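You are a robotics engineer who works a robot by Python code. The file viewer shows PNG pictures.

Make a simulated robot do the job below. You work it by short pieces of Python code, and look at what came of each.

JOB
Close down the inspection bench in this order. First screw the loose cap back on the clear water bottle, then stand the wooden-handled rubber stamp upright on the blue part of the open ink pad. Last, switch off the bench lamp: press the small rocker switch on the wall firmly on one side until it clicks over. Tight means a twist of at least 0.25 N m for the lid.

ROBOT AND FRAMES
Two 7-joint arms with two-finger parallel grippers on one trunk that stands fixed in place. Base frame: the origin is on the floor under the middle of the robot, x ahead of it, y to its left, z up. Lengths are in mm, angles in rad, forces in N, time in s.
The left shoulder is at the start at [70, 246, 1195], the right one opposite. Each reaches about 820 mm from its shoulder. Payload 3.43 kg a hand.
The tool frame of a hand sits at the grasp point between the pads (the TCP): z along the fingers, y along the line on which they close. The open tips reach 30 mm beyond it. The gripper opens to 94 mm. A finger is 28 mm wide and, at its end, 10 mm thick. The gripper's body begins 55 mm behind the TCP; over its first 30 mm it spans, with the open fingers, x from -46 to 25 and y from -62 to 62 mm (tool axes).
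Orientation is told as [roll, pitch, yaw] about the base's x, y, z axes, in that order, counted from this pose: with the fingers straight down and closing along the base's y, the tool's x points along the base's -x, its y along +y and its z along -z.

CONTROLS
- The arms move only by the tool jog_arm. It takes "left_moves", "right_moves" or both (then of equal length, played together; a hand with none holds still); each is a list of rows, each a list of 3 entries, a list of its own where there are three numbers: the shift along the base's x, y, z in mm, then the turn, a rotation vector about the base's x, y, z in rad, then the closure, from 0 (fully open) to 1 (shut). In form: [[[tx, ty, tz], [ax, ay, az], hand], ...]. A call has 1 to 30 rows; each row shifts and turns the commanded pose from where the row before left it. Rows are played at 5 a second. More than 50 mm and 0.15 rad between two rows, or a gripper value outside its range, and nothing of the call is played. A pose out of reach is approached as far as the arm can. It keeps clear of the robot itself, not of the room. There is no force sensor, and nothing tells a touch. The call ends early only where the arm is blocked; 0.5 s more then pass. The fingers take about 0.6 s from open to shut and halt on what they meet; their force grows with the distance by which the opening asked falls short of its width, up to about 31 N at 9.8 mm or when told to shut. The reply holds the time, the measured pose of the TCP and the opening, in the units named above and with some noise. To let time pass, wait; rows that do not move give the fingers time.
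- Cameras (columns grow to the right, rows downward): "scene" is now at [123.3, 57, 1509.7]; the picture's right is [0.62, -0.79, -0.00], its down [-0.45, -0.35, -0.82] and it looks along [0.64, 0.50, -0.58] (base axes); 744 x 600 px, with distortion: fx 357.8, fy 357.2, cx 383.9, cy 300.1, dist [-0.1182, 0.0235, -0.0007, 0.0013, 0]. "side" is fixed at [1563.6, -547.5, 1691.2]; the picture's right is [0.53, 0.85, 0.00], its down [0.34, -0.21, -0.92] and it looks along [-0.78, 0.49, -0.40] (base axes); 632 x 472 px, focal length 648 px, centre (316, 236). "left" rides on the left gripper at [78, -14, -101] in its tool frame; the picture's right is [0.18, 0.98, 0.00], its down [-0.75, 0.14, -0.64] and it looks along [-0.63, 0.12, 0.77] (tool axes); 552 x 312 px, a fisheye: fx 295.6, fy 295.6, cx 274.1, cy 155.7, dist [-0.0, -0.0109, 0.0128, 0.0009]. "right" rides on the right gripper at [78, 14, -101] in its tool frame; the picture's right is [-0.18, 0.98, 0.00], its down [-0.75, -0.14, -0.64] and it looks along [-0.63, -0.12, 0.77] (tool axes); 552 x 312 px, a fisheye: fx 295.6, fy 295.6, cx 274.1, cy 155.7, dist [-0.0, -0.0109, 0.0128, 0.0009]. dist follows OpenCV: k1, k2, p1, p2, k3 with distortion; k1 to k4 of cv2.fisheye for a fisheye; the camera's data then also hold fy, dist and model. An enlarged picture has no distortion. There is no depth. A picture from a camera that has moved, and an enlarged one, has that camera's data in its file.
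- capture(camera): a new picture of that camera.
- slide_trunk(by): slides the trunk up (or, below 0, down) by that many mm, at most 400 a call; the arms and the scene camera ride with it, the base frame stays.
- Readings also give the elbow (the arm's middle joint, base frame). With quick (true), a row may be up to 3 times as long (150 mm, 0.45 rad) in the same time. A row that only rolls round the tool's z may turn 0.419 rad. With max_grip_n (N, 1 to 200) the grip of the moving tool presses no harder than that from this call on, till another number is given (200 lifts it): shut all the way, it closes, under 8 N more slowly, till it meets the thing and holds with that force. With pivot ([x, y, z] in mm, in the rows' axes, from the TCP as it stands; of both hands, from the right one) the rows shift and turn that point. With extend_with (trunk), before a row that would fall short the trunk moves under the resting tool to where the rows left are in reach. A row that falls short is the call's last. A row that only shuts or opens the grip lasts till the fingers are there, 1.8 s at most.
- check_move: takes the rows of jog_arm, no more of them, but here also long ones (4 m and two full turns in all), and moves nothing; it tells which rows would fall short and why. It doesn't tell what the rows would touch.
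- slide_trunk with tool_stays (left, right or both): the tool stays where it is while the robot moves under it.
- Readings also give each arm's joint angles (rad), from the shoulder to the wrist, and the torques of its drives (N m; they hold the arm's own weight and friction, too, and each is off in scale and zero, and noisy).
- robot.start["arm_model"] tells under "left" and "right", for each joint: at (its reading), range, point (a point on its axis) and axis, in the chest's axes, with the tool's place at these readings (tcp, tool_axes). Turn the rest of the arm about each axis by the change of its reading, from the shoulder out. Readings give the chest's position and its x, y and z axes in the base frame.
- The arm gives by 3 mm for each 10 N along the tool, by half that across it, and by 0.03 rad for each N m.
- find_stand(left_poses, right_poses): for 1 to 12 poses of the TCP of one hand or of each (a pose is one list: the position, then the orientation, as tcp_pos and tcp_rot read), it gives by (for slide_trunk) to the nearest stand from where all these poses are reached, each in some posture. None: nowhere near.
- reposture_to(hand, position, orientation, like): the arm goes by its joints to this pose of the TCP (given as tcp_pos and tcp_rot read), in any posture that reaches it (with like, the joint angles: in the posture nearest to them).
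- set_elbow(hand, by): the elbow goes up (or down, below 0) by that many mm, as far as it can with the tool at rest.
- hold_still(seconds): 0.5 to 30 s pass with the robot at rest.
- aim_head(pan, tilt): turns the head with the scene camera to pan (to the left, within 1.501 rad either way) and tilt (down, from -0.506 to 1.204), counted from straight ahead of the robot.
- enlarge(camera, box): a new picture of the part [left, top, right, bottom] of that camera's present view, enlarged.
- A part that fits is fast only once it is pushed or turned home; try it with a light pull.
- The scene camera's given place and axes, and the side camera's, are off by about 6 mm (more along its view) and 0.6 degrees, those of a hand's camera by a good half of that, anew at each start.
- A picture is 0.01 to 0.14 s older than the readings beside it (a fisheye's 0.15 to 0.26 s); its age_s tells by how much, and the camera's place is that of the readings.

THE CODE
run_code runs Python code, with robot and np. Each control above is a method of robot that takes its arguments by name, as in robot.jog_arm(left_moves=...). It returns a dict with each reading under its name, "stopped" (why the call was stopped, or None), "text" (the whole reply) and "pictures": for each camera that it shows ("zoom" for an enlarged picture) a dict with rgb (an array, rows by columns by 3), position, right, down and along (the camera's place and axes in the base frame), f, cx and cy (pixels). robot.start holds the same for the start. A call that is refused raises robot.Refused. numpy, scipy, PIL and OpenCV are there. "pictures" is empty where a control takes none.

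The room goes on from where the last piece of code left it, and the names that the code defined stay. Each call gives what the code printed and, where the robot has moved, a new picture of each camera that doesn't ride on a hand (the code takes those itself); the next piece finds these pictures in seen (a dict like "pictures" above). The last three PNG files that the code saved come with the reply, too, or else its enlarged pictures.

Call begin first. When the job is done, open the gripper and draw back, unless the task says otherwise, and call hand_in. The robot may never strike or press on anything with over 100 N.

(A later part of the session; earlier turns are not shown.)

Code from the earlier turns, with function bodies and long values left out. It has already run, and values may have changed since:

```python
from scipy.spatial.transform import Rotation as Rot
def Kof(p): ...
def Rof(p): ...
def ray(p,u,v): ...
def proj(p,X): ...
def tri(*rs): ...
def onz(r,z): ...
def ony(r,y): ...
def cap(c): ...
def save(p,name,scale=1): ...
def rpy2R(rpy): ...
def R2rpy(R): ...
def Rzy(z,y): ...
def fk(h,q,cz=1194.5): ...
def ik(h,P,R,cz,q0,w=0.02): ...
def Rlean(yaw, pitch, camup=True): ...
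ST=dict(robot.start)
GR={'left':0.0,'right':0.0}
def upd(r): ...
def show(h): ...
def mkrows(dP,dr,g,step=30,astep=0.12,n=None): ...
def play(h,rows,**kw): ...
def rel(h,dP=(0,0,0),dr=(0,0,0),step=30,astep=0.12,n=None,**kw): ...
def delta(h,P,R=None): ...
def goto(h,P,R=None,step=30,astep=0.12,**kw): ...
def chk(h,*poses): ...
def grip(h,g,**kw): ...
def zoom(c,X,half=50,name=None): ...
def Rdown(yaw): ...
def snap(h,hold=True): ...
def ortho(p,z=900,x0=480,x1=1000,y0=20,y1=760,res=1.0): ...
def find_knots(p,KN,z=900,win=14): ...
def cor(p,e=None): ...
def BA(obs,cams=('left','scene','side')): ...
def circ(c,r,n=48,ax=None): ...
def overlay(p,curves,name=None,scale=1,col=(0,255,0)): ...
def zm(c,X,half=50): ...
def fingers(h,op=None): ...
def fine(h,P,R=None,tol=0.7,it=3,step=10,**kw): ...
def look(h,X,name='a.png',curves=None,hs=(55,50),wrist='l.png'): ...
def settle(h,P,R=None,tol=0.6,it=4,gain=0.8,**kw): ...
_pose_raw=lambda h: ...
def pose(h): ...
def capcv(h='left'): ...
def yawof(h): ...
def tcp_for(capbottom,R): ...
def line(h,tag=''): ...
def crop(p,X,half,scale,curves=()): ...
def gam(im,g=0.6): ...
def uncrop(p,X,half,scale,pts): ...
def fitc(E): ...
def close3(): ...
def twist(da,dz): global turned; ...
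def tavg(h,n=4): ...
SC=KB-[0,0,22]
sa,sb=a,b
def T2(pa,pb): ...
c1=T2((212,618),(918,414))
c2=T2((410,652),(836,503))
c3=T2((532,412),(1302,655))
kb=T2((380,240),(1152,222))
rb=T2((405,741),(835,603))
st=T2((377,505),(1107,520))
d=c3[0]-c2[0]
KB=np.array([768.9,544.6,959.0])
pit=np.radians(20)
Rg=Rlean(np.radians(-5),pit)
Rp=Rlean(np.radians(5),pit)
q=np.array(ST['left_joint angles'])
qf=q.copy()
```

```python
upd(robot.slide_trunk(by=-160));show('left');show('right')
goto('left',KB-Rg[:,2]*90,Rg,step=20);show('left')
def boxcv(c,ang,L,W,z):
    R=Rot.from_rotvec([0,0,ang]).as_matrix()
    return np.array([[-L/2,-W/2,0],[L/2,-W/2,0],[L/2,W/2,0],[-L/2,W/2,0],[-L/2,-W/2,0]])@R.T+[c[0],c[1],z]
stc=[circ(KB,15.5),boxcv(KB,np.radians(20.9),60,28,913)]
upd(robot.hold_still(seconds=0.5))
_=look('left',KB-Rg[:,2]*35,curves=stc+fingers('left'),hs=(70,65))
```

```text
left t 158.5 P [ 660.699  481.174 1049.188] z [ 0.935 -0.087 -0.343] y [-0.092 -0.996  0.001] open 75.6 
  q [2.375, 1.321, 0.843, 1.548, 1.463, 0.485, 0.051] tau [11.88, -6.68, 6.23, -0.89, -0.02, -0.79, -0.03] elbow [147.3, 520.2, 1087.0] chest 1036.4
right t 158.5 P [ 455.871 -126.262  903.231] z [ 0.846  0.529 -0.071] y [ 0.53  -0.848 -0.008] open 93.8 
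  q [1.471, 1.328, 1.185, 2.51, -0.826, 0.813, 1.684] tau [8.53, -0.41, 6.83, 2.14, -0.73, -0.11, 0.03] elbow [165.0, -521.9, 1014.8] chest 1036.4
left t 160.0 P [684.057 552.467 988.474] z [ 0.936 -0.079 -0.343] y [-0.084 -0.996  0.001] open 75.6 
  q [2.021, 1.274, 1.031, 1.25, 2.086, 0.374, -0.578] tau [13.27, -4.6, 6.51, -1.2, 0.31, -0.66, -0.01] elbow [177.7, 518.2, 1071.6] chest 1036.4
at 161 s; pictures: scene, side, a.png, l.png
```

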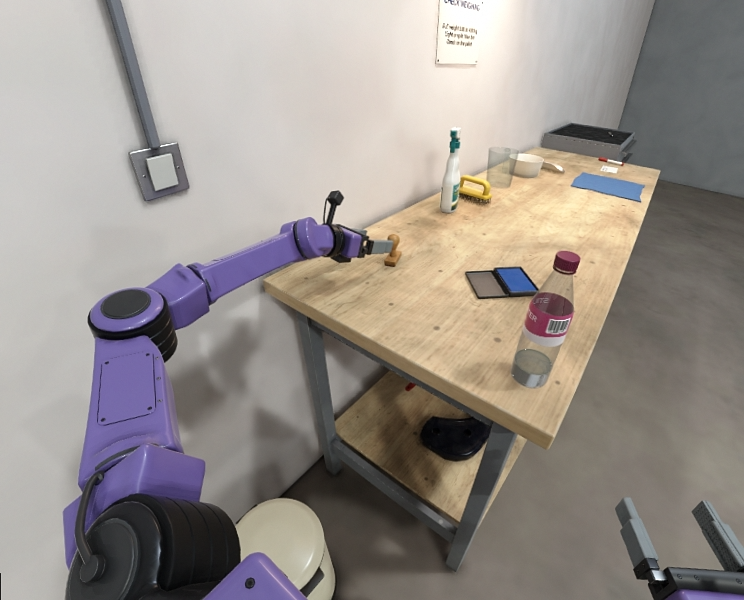

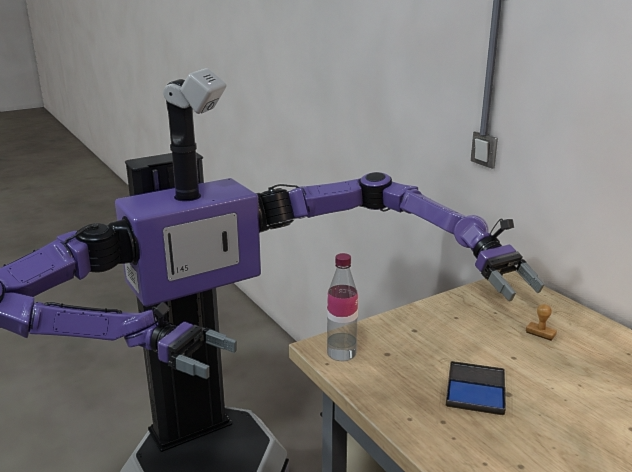

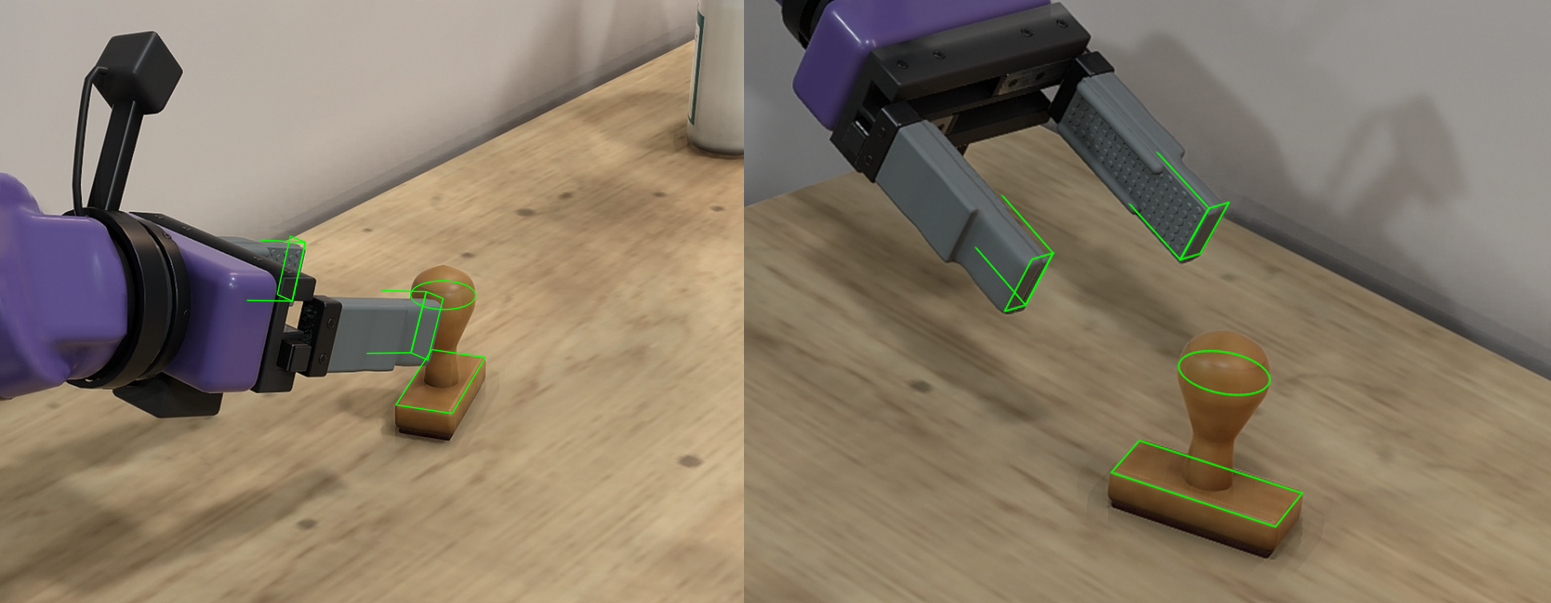

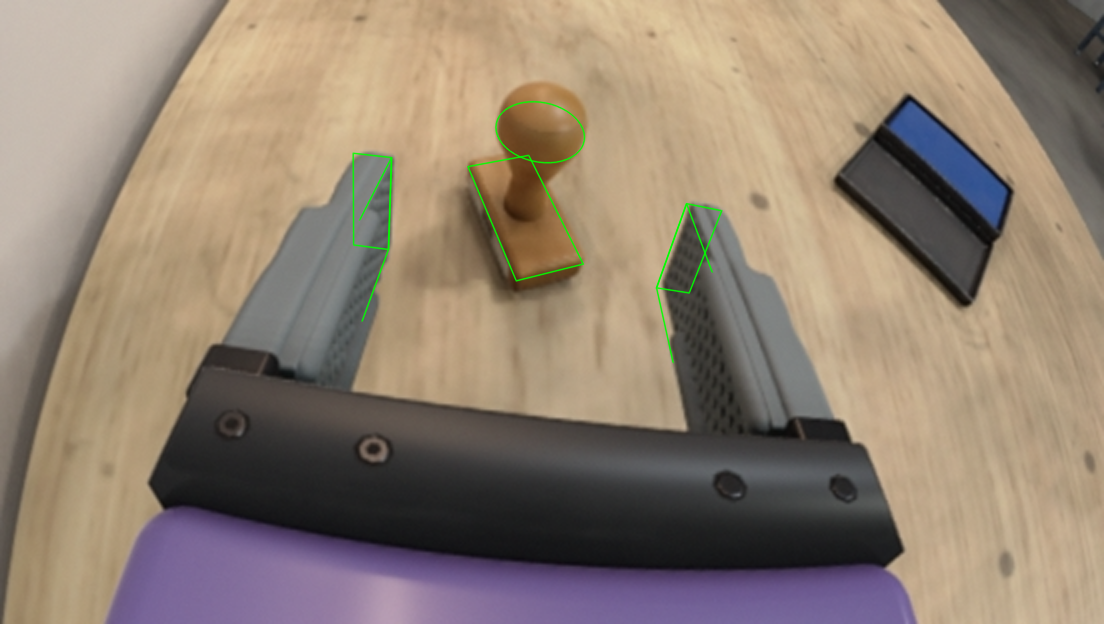

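```python
Pg=KB-Rg[:,2]*12
goto('left',Pg-Rg[:,2]*25,Rg,step=12)
goto('left',Pg,Rg,step=8)
settle('left',Pg,Rg,tol=1.5,it=2,gain=0.6)
grip('left',0.52);upd(robot.hold_still(seconds=0.5));show('left')
_=look('left',KB-[0,0,10],curves=stc+fingers('left'),hs=(55,50))
```

```text
[755.803 545.017 963.554][755.789 545.129 963.443]
   [756.84  547.149 964.792][756.762 547.122 964.791]
left t 166.4 P [756.949 547.311 965.186] z [ 0.934 -0.083 -0.347] y [-0.087 -0.996  0.005] open 45.7 
  q [1.688, 0.967, 1.307, 0.789, 2.37, 0.454, -0.92] tau [17.45, -1.29, 4.78, -1.09, 0.44, -0.38, -0.05] elbow [258.4, 466.8, 1048.5] chest 1036.4
at 166 s; pictures: scene, side, a.png, l.png
```

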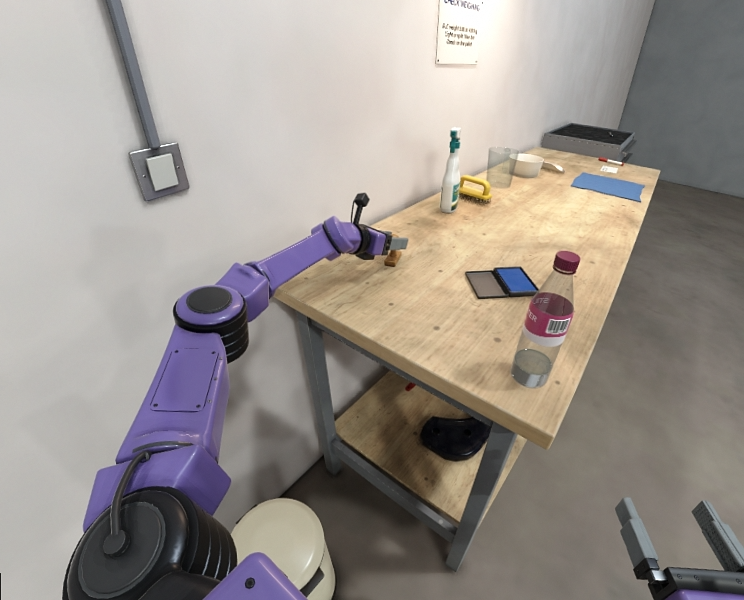

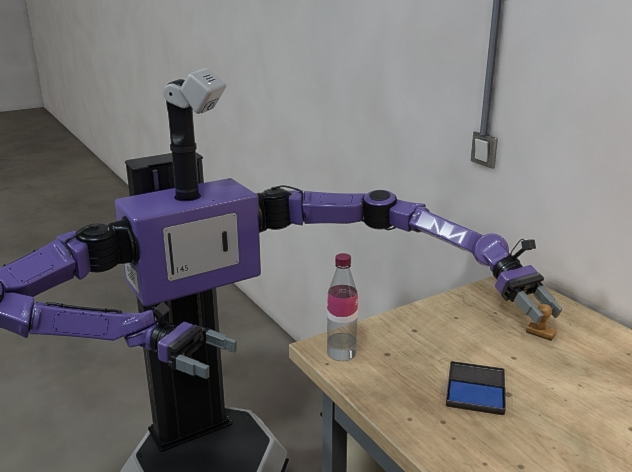

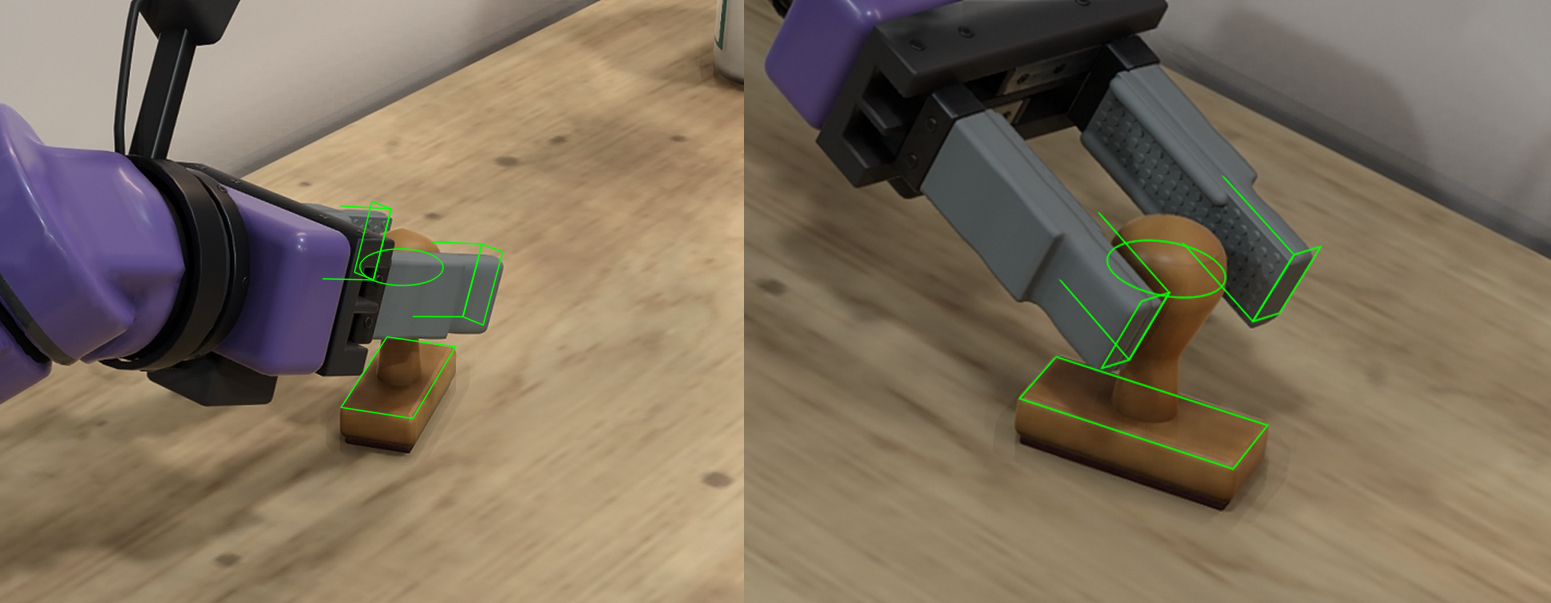

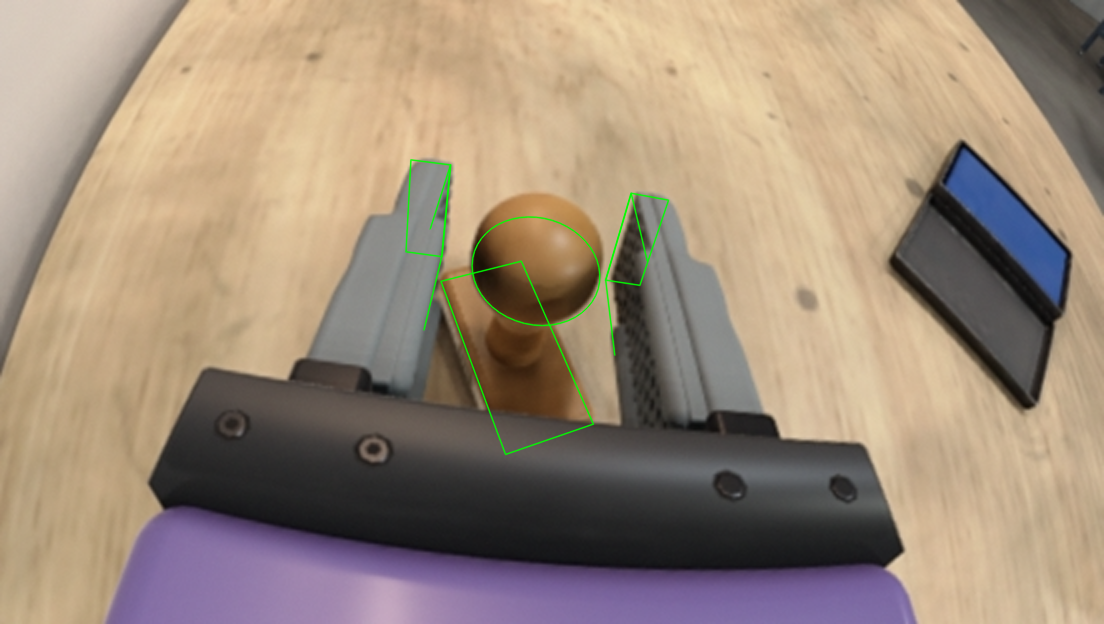

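```python
rel('left',[-0.1,-1.2,0])
grip('left',1.0,max_grip_n=5);upd(robot.hold_still(seconds=1));line('left')
grip('left',1.0,max_grip_n=18);upd(robot.hold_still(seconds=0.5));line('left')
Pq,Rq=pose('left');stc_t=[(c-Pq)@Rq for c in stc+[boxcv(KB,np.radians(20.9),57,25,898)]]
KBt=Rq.T@(KB-Pq);BSt=Rq.T@(np.r_[KB[:2],898]-Pq);print(KBt,BSt)
g0=robot.enlarge(camera='left',box=[190,70,350,230])['pictures']['zoom']
rel('left',[-2,-1,12],step=4);rel('left',[-10,-5,48],step=12);upd(robot.hold_still(seconds=0.5));show('left')
def stampcv():
    P,R=pose('left');return [c@R.T+P for c in stc_t]
P,R=pose('left')
_=look('left',P+R@KBt-[0,0,20],curves=stampcv(),hs=(55,50),wrist=None)
g1=robot.enlarge(camera='left',box=[190,70,350,230])['pictures']['zoom'];save(np.hstack([g0['rgb'],g1['rgb']]),'l.png')
```

```text
[756.4 547.  965.2] raw [756.1, 544.0, 963.8] tau [17.52, -0.87, 4.83, -1.25, 0.43, -0.37, -0.02] op 30.7
 [756.5 547.  965.2] raw [756.2, 544.0, 963.8] tau [17.38, -0.92, 4.69, -1.17, 0.4, -0.34, -0.01] op 30.4
[-1.459  1.318 13.89 ] [-58.676   0.987  35.037]
left t 173.5 P [ 746.962  538.644 1022.649] z [ 0.934 -0.082 -0.347] y [-0.086 -0.996  0.004] open 30.4 
  q [1.895, 1.012, 1.162, 0.904, 2.208, 0.49, -0.71] tau [16.98, -3.43, 5.42, -1.66, 0.43, -0.55, -0.03] elbow [240.8, 476.9, 1079.3] chest 1036.4
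at 173 s; pictures: scene, side, a.png, l.png
```

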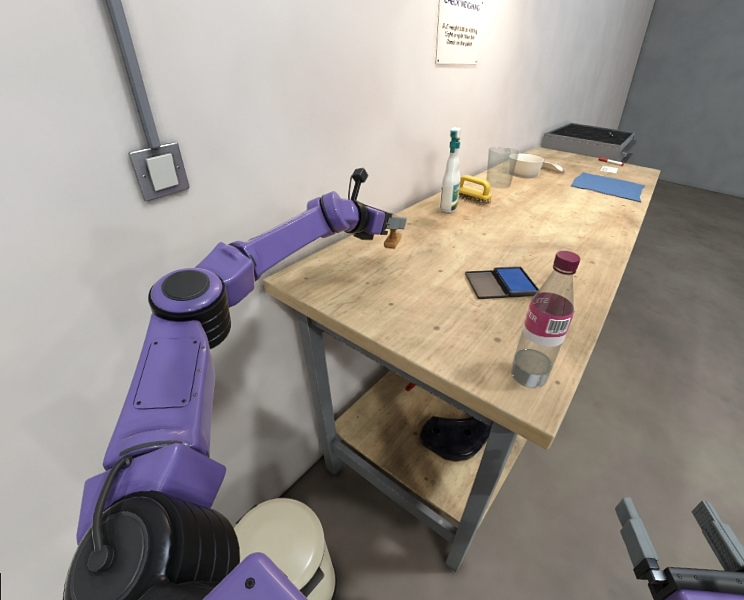

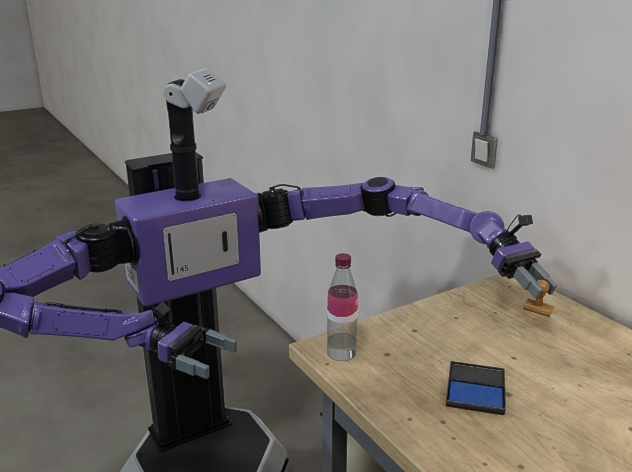

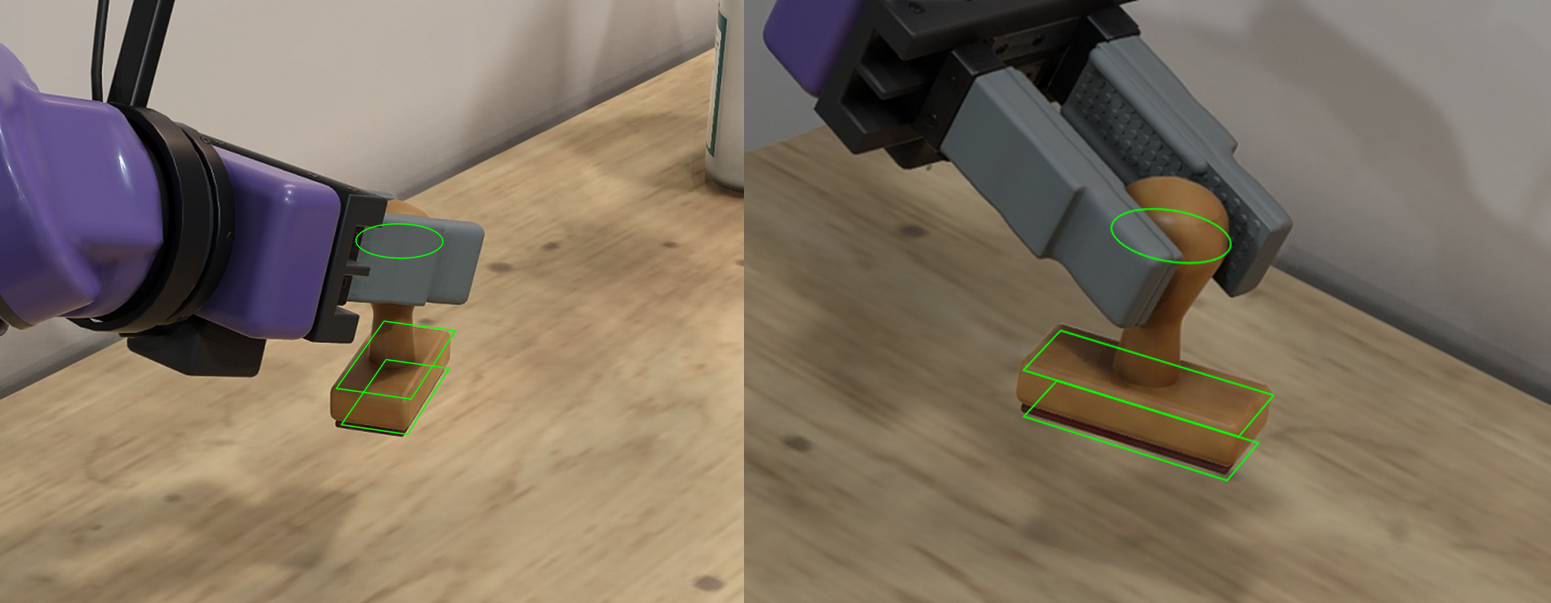

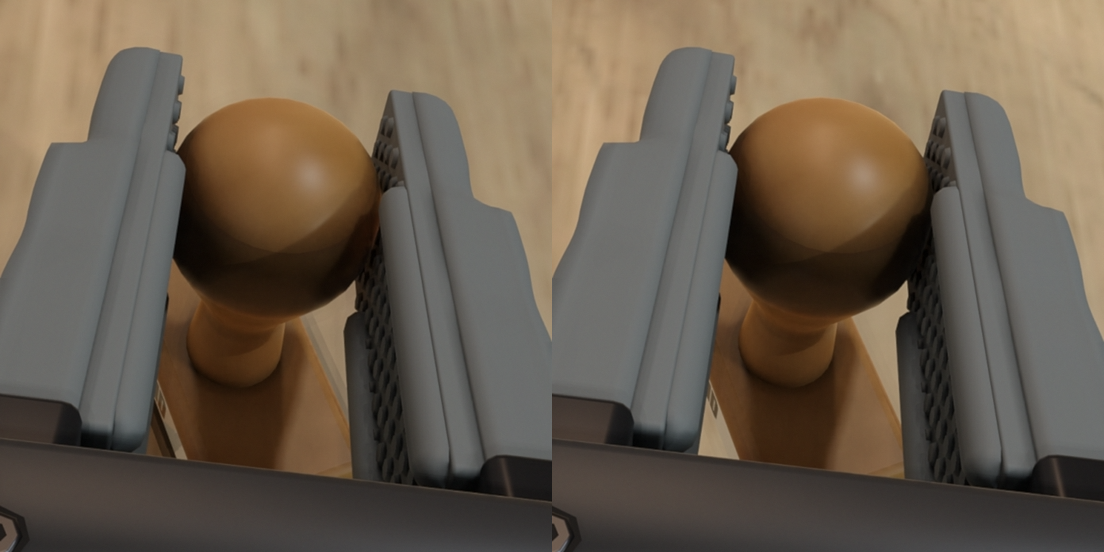

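```python
PADC=np.array([862.2,251.6,911.0]);blue=np.array([[876.6,308.2,911.5],[918.6,263,911.4],[848.3,196.2,910.6],[805.2,239.2,910.2],[876.6,308.2,911.5]])
Rp=Rot.from_rotvec([0,0,np.radians(10)]).as_matrix()@Rq
Pp=PADC-Rp@BSt;print(Pp)
chk('left',([800,380,1025],Rot.from_rotvec([0,0,np.radians(6)]).as_matrix()@Rq),(Pp+[0,0,40],Rp),(Pp-[0,0,5],Rp))
goto('left',[800,380,1025],Rot.from_rotvec([0,0,np.radians(6)]).as_matrix()@Rq,step=15);show('left')
goto('left',Pp+[-12,45,42],Rp,step=12);show('left')
print(fk('left',ST['left_joint angles'],ST['chest position'][2])[2][3:])
```

```text
[849.607 251.847 978.177]
every row is in reach
left t 176.4 P [ 795.09   378.336 1024.728] z [ 0.938  0.018 -0.345] y [ 0.022 -1.     0.007] open 30.4 
  q [2.262, 0.401, 0.195, 1.086, 2.094, -0.01, 0.623] tau [19.42, -2.56, 2.57, -5.8, 0.05, -0.57, -0.03] elbow [293.6, 352.4, 1182.8] chest 1035.9
left t 178.6 P [ 839.014  297.335 1019.466] z [ 0.937  0.077 -0.341] y [ 0.084 -0.996  0.004] open 30.4 
  q [2.105, 0.087, 0.042, 0.834, 2.225, 0.082, 0.81] tau [22.41, 0.06, 0.28, -6.32, 0.07, -0.61, 0.03] elbow [334.5, 269.6, 1154.4] chest 1035.9
[[ 333.241  270.183 1157.45 ]
 [ 444.098  275.921 1154.131]
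 [ 661.37   282.164 1087.154]
 [ 712.914  286.481 1068.454]]
at 179 s; pictures: scene, side
```

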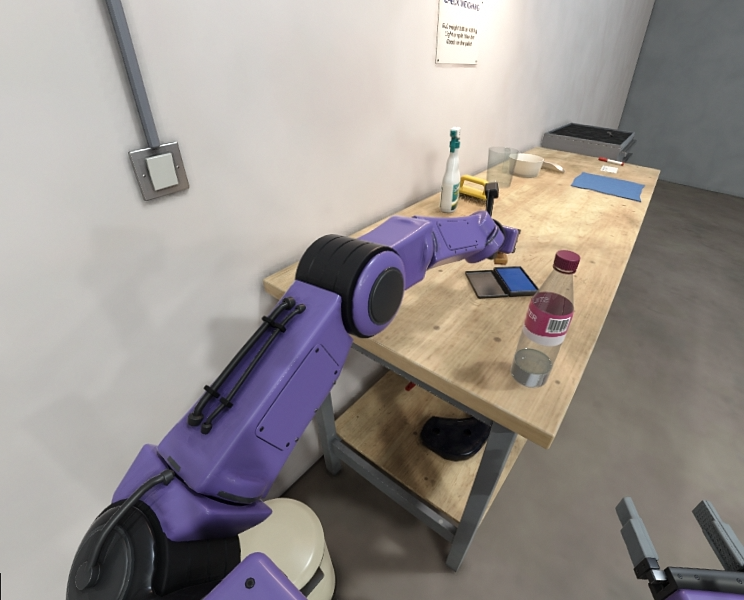

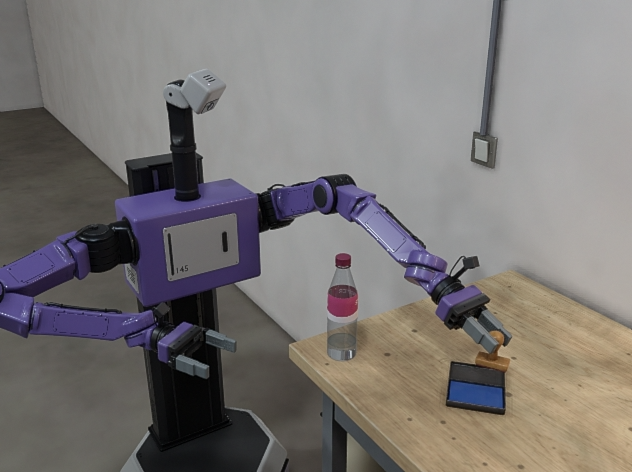

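```python
goto('left',Pp+[0,0,30],Rp,step=8);show('left')
goto('left',Pp+[0,0,14],Rp,step=5);upd(robot.hold_still(seconds=0.5));show('left')
print(fk('left',ST['left_joint angles'],ST['chest position'][2])[2][3:])
a,b,l=look('left',PADC+[0,0,25],curves=stampcv()[1:]+[blue],hs=(55,50))
```

```text
left t 180.5 P [ 851.787  251.976 1010.916] z [ 0.934  0.076 -0.349] y [ 0.084 -0.996  0.007] open 30.4 
  q [2.023, -0.017, -0.002, 0.707, 2.402, 0.154, 0.709] tau [21.97, 0.82, 0.16, -6.6, -0.07, -0.52, -0.05] elbow [340.8, 239.5, 1132.5] chest 1035.4
left t 182.4 P [849.653 252.998 990.759] z [ 0.933  0.082 -0.35 ] y [ 0.091 -0.996  0.008] open 30.4 
  q [2.011, -0.066, -0.113, 0.752, 2.431, 0.086, 0.831] tau [22.23, 0.96, -0.65, -6.27, 0.07, -0.52, -0.02] elbow [344.4, 230.2, 1131.2] chest 1035.4
[[ 343.93   230.521 1132.079]
 [ 454.903  229.888 1127.836]
 [ 671.694  236.423 1059.344]
 [ 723.054  240.984 1040.204]]
at 182 s; pictures: scene, side, a.png, l.png
```

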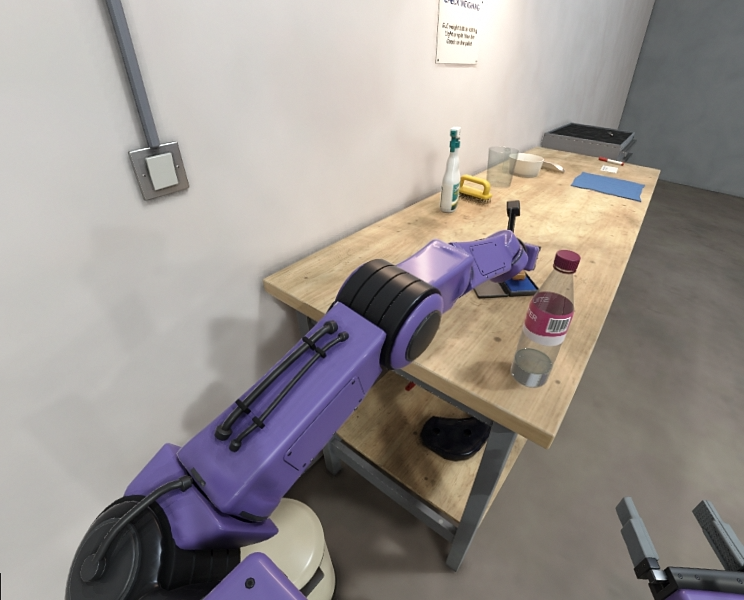

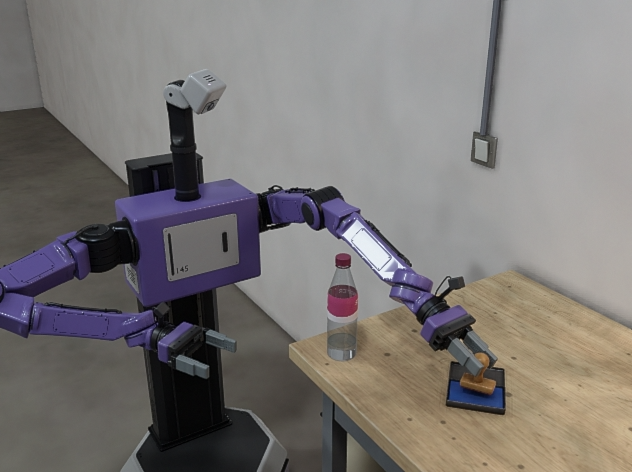

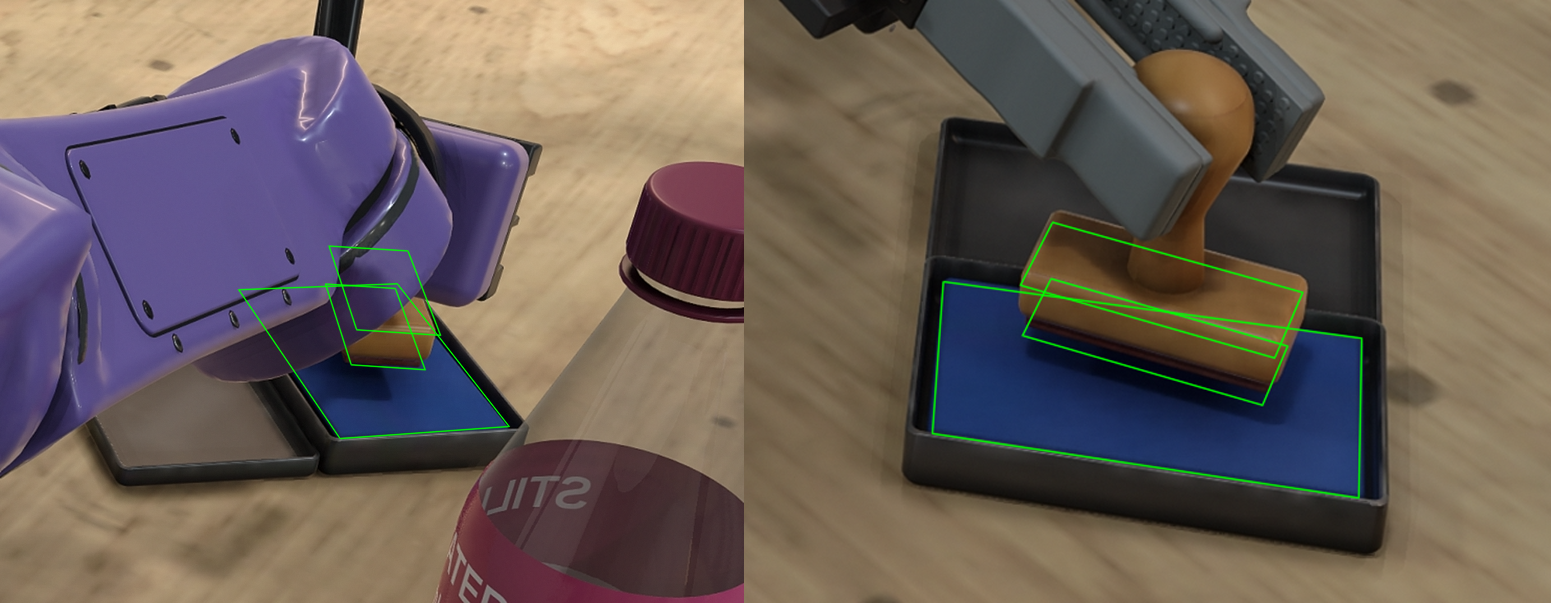

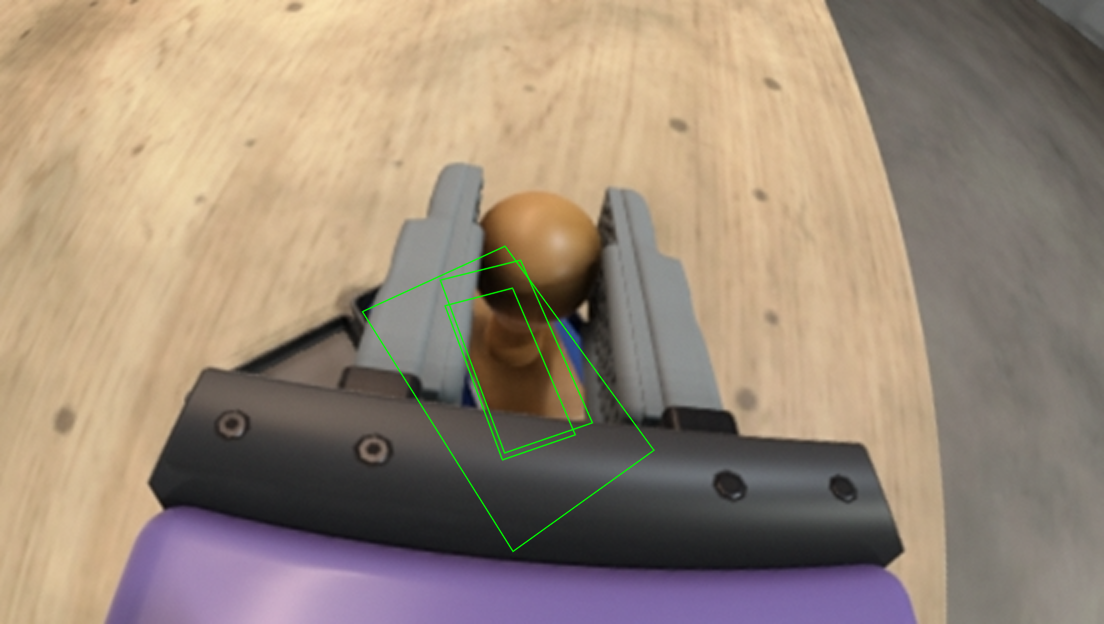

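```python
rel('left',[0.5,-1.5,-7],step=3.5);upd(robot.hold_still(seconds=0.5));line('left')
t0=ST['left_joint torques'][0]
for i in range(8):
    rel('left',[0,0,-1.5]);upd(robot.hold_still(seconds=0.5));line('left',i)
    if ST['left_joint torques'][0]<t0-1.6: break
a,b,l=look('left',PADC+[0,0,25],curves=[],hs=(55,50),wrist=None)
```

```text
[850.5 251.3 984. ] raw [849.5, 249.6, 986.7] tau [22.62, 0.47, -0.52, -6.48, 0.11, -0.46, 0.02] op 30.4
0 [849.1 250.8 982.2] raw [848.5, 250.6, 983.1] tau [22.34, 0.73, -0.77, -6.29, 0.1, -0.49, 0.01] op 30.4
1 [850.  252.3 981.4] raw [849.1, 251.6, 981.9] tau [21.93, 0.57, -0.83, -6.4, 0.13, -0.47, 0.0] op 30.4
2 [849.7 251.3 979.8] raw [849.6, 249.8, 980.5] tau [22.25, 0.53, -0.78, -6.05, 0.11, -0.47, -0.03] op 30.4
3 [850.  251.8 978.1] raw [849.7, 250.3, 979.7] tau [21.99, 0.93, -0.9, -5.96, 0.11, -0.41, 0.0] op 30.4
4 [849.  251.1 979.5] raw [849.7, 250.4, 979.6] tau [20.02, 0.08, -0.75, -5.7, 0.12, -0.27, 0.0] op 30.4
at 189 s; pictures: scene, side, a.png
```

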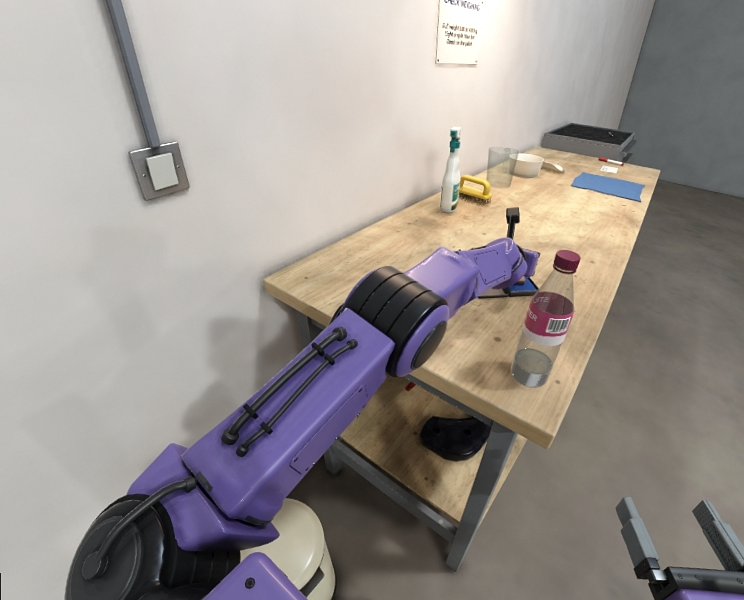

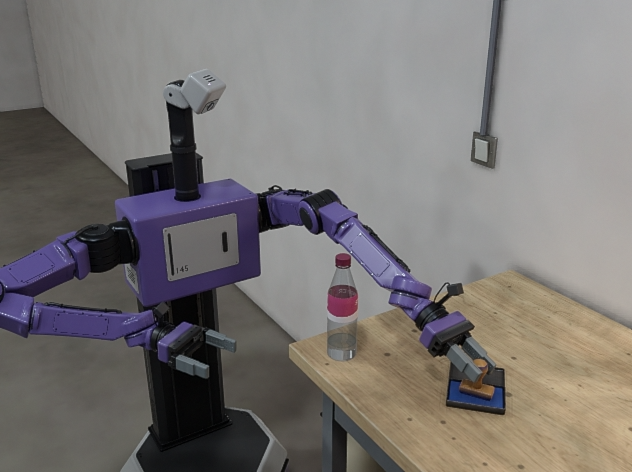

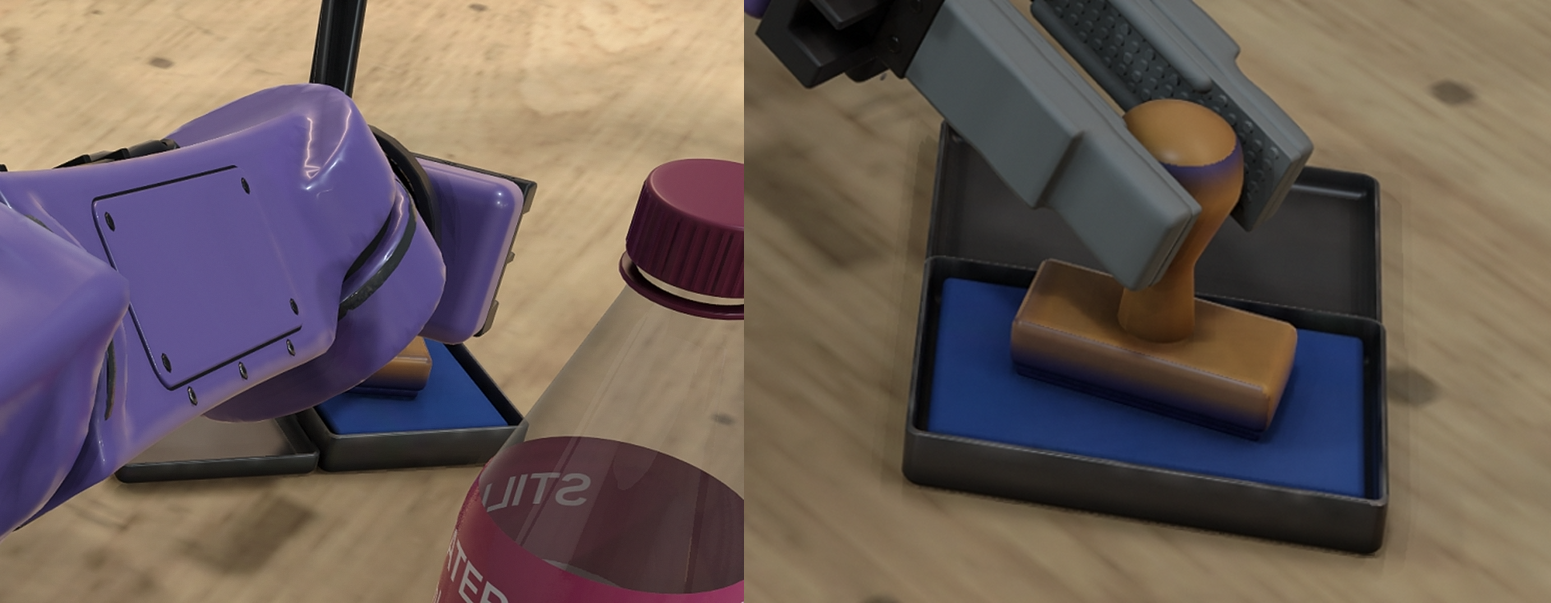

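```python
rel('left',[0,0,0.7])
grip('left',1.0,max_grip_n=3);upd(robot.hold_still(seconds=0.5))
grip('left',0.6);upd(robot.hold_still(seconds=0.5));line('left')
grip('left',0.3,max_grip_n=200);upd(robot.hold_still(seconds=0.5));line('left')
rel('left',-Rp[:,2]*30+[0,0,12],step=6);show('left')
rel('left',[-30,15,45],step=10);show('left')
rel('left',[-40,90,30],step=20);upd(robot.hold_still(seconds=0.5));show('left')
a,b,l=look('left',PADC+[0,0,25],curves=[blue],hs=(55,50))
```

```text
[850.2 250.9 976.4] raw [849.7, 251.3, 977.9] tau [22.34, 0.56, -0.74, -6.04, 0.13, -0.42, -0.02] op 37.7
 [850.4 250.9 976.2] raw [849.8, 251.3, 977.6] tau [22.06, 0.49, -0.75, -5.95, 0.09, -0.35, -0.04] op 65.8
left t 194.4 P [ 823.114  246.892 1000.061] z [ 0.934  0.085 -0.347] y [ 0.091 -0.996  0.001] open 65.8 
  q [2.145, -0.194, -0.278, 1.007, 2.531, -0.058, 0.988] tau [20.85, 1.54, -1.7, -5.72, 0.12, -0.28, -0.04] elbow [324.7, 201.2, 1167.8] chest 1035.4
left t 196.1 P [ 790.924  263.967 1043.988] z [ 0.933  0.084 -0.35 ] y [ 0.091 -0.996  0.002] open 65.8 
  q [2.342, -0.159, -0.213, 1.203, 2.475, -0.077, 0.969] tau [19.93, 1.05, -1.34, -5.74, 0.09, -0.3, -0.05] elbow [299.0, 205.6, 1214.8] chest 1035.4
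left t 198.3 P [ 751.367  355.291 1076.62 ] z [ 0.933  0.084 -0.35 ] y [ 0.09  -0.996  0.002] open 65.8 
  q [2.524, 0.113, -0.133, 1.361, 2.262, -0.108, 0.888] tau [17.14, -2.23, 0.08, -6.08, 0.23, -0.43, 0.0] elbow [258.2, 282.7, 1252.7] chest 1035.4
at 198 s; pictures: scene, side, a.png, l.png
```

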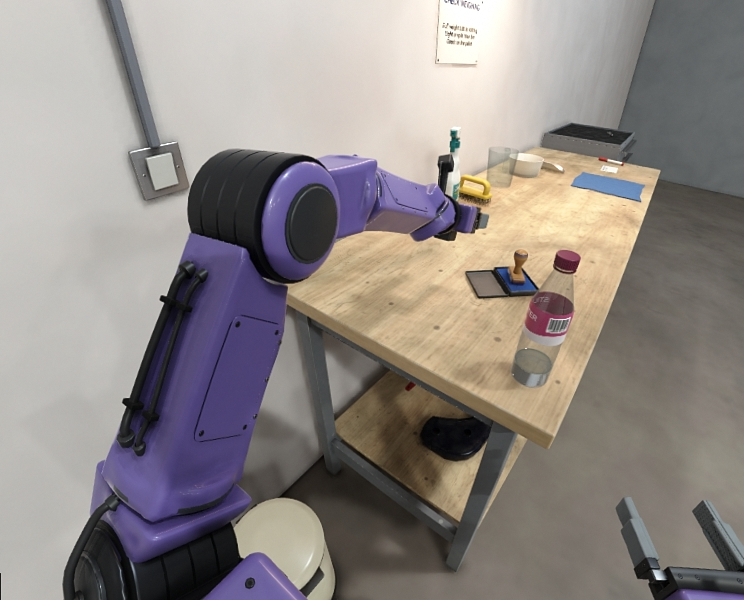

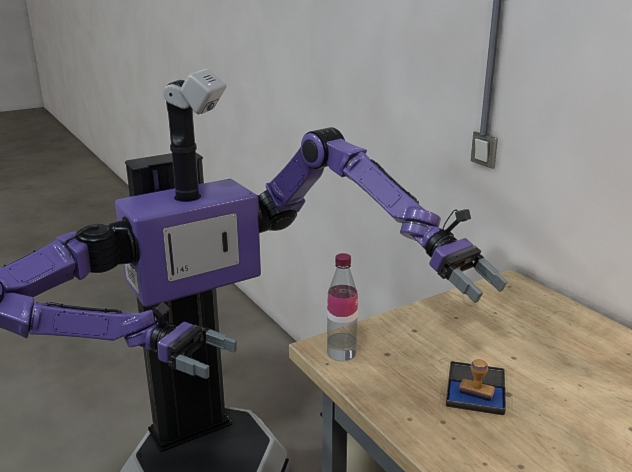

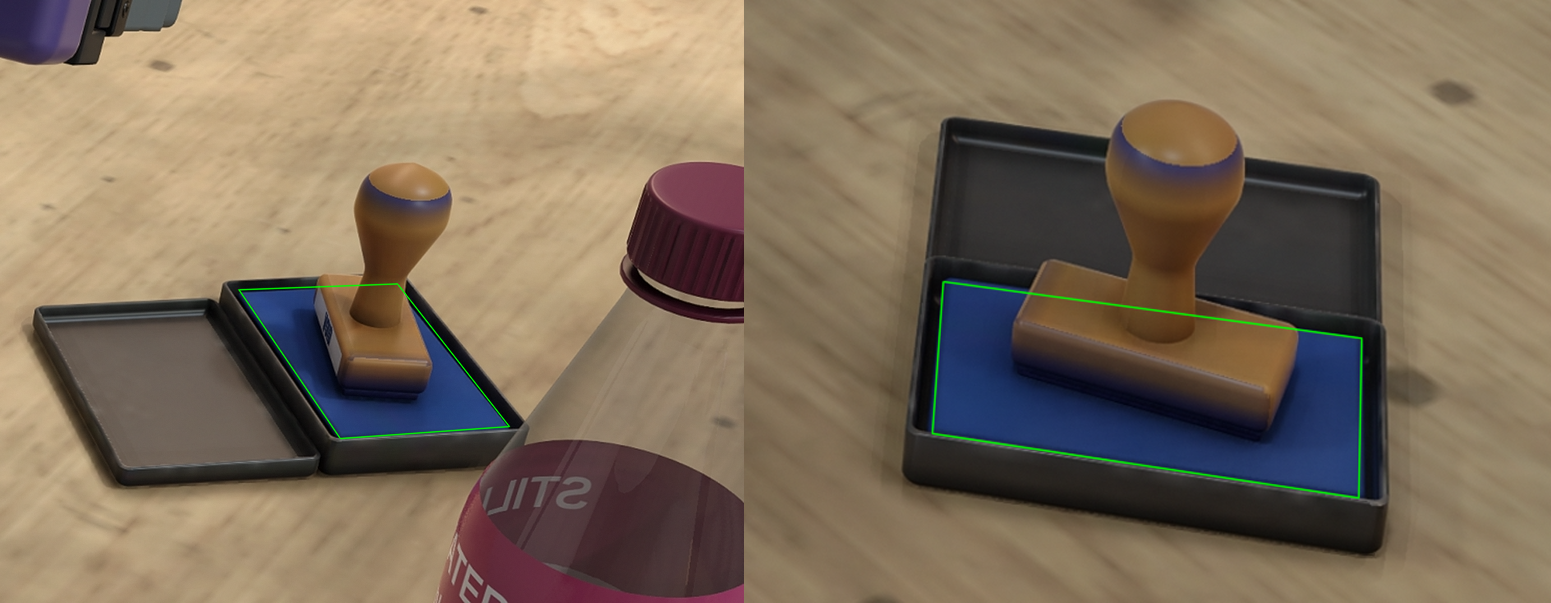

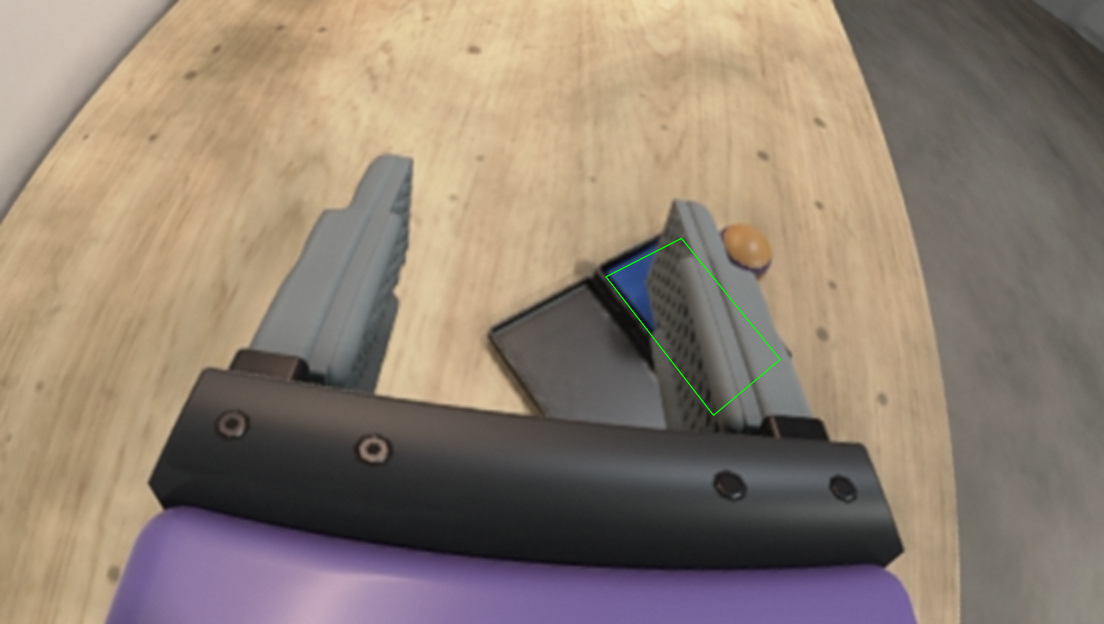

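```python
SW=np.array([352,745,1195.])
w0=zm('scene',SW,55)
upd(robot.slide_trunk(by=150));show('left');show('right')
upd(robot.hold_still(seconds=0.5))
w1=zm('scene',SW,55);w2=zm('side',SW,45)
print(w0['rgb'].shape,w2['rgb'].shape)
save(np.hstack([gam(crop(w0,SW,190,2),0.9),gam(crop(w2,SW,190,2),0.7)]),'a.png');save(gam(crop(w1,SW,190,2),0.9),'b.png')
```

```text
left t 200.7 P [ 751.899  354.245 1224.804] z [ 0.933  0.085 -0.351] y [ 0.091 -0.996  0.001] open 65.8 
  q [2.52, 0.105, -0.145, 1.358, 2.213, -0.115, 0.953] tau [18.21, -2.12, 0.02, -6.06, 0.3, -0.48, 0.03] elbow [260.2, 282.0, 1400.4] chest 1184.9
right t 200.7 P [ 455.745 -124.831 1053.047] z [ 0.846  0.529 -0.072] y [ 0.529 -0.848 -0.009] open 93.8 
  q [1.471, 1.326, 1.187, 2.51, -0.82, 0.813, 1.681] tau [8.61, 0.03, 7.11, 3.22, -0.78, 0.05, -0.03] elbow [162.7, -519.6, 1163.8] chest 1184.9
(603, 744, 3) (472, 632, 3)
at 201 s; pictures: scene, side, a.png, b.png
```

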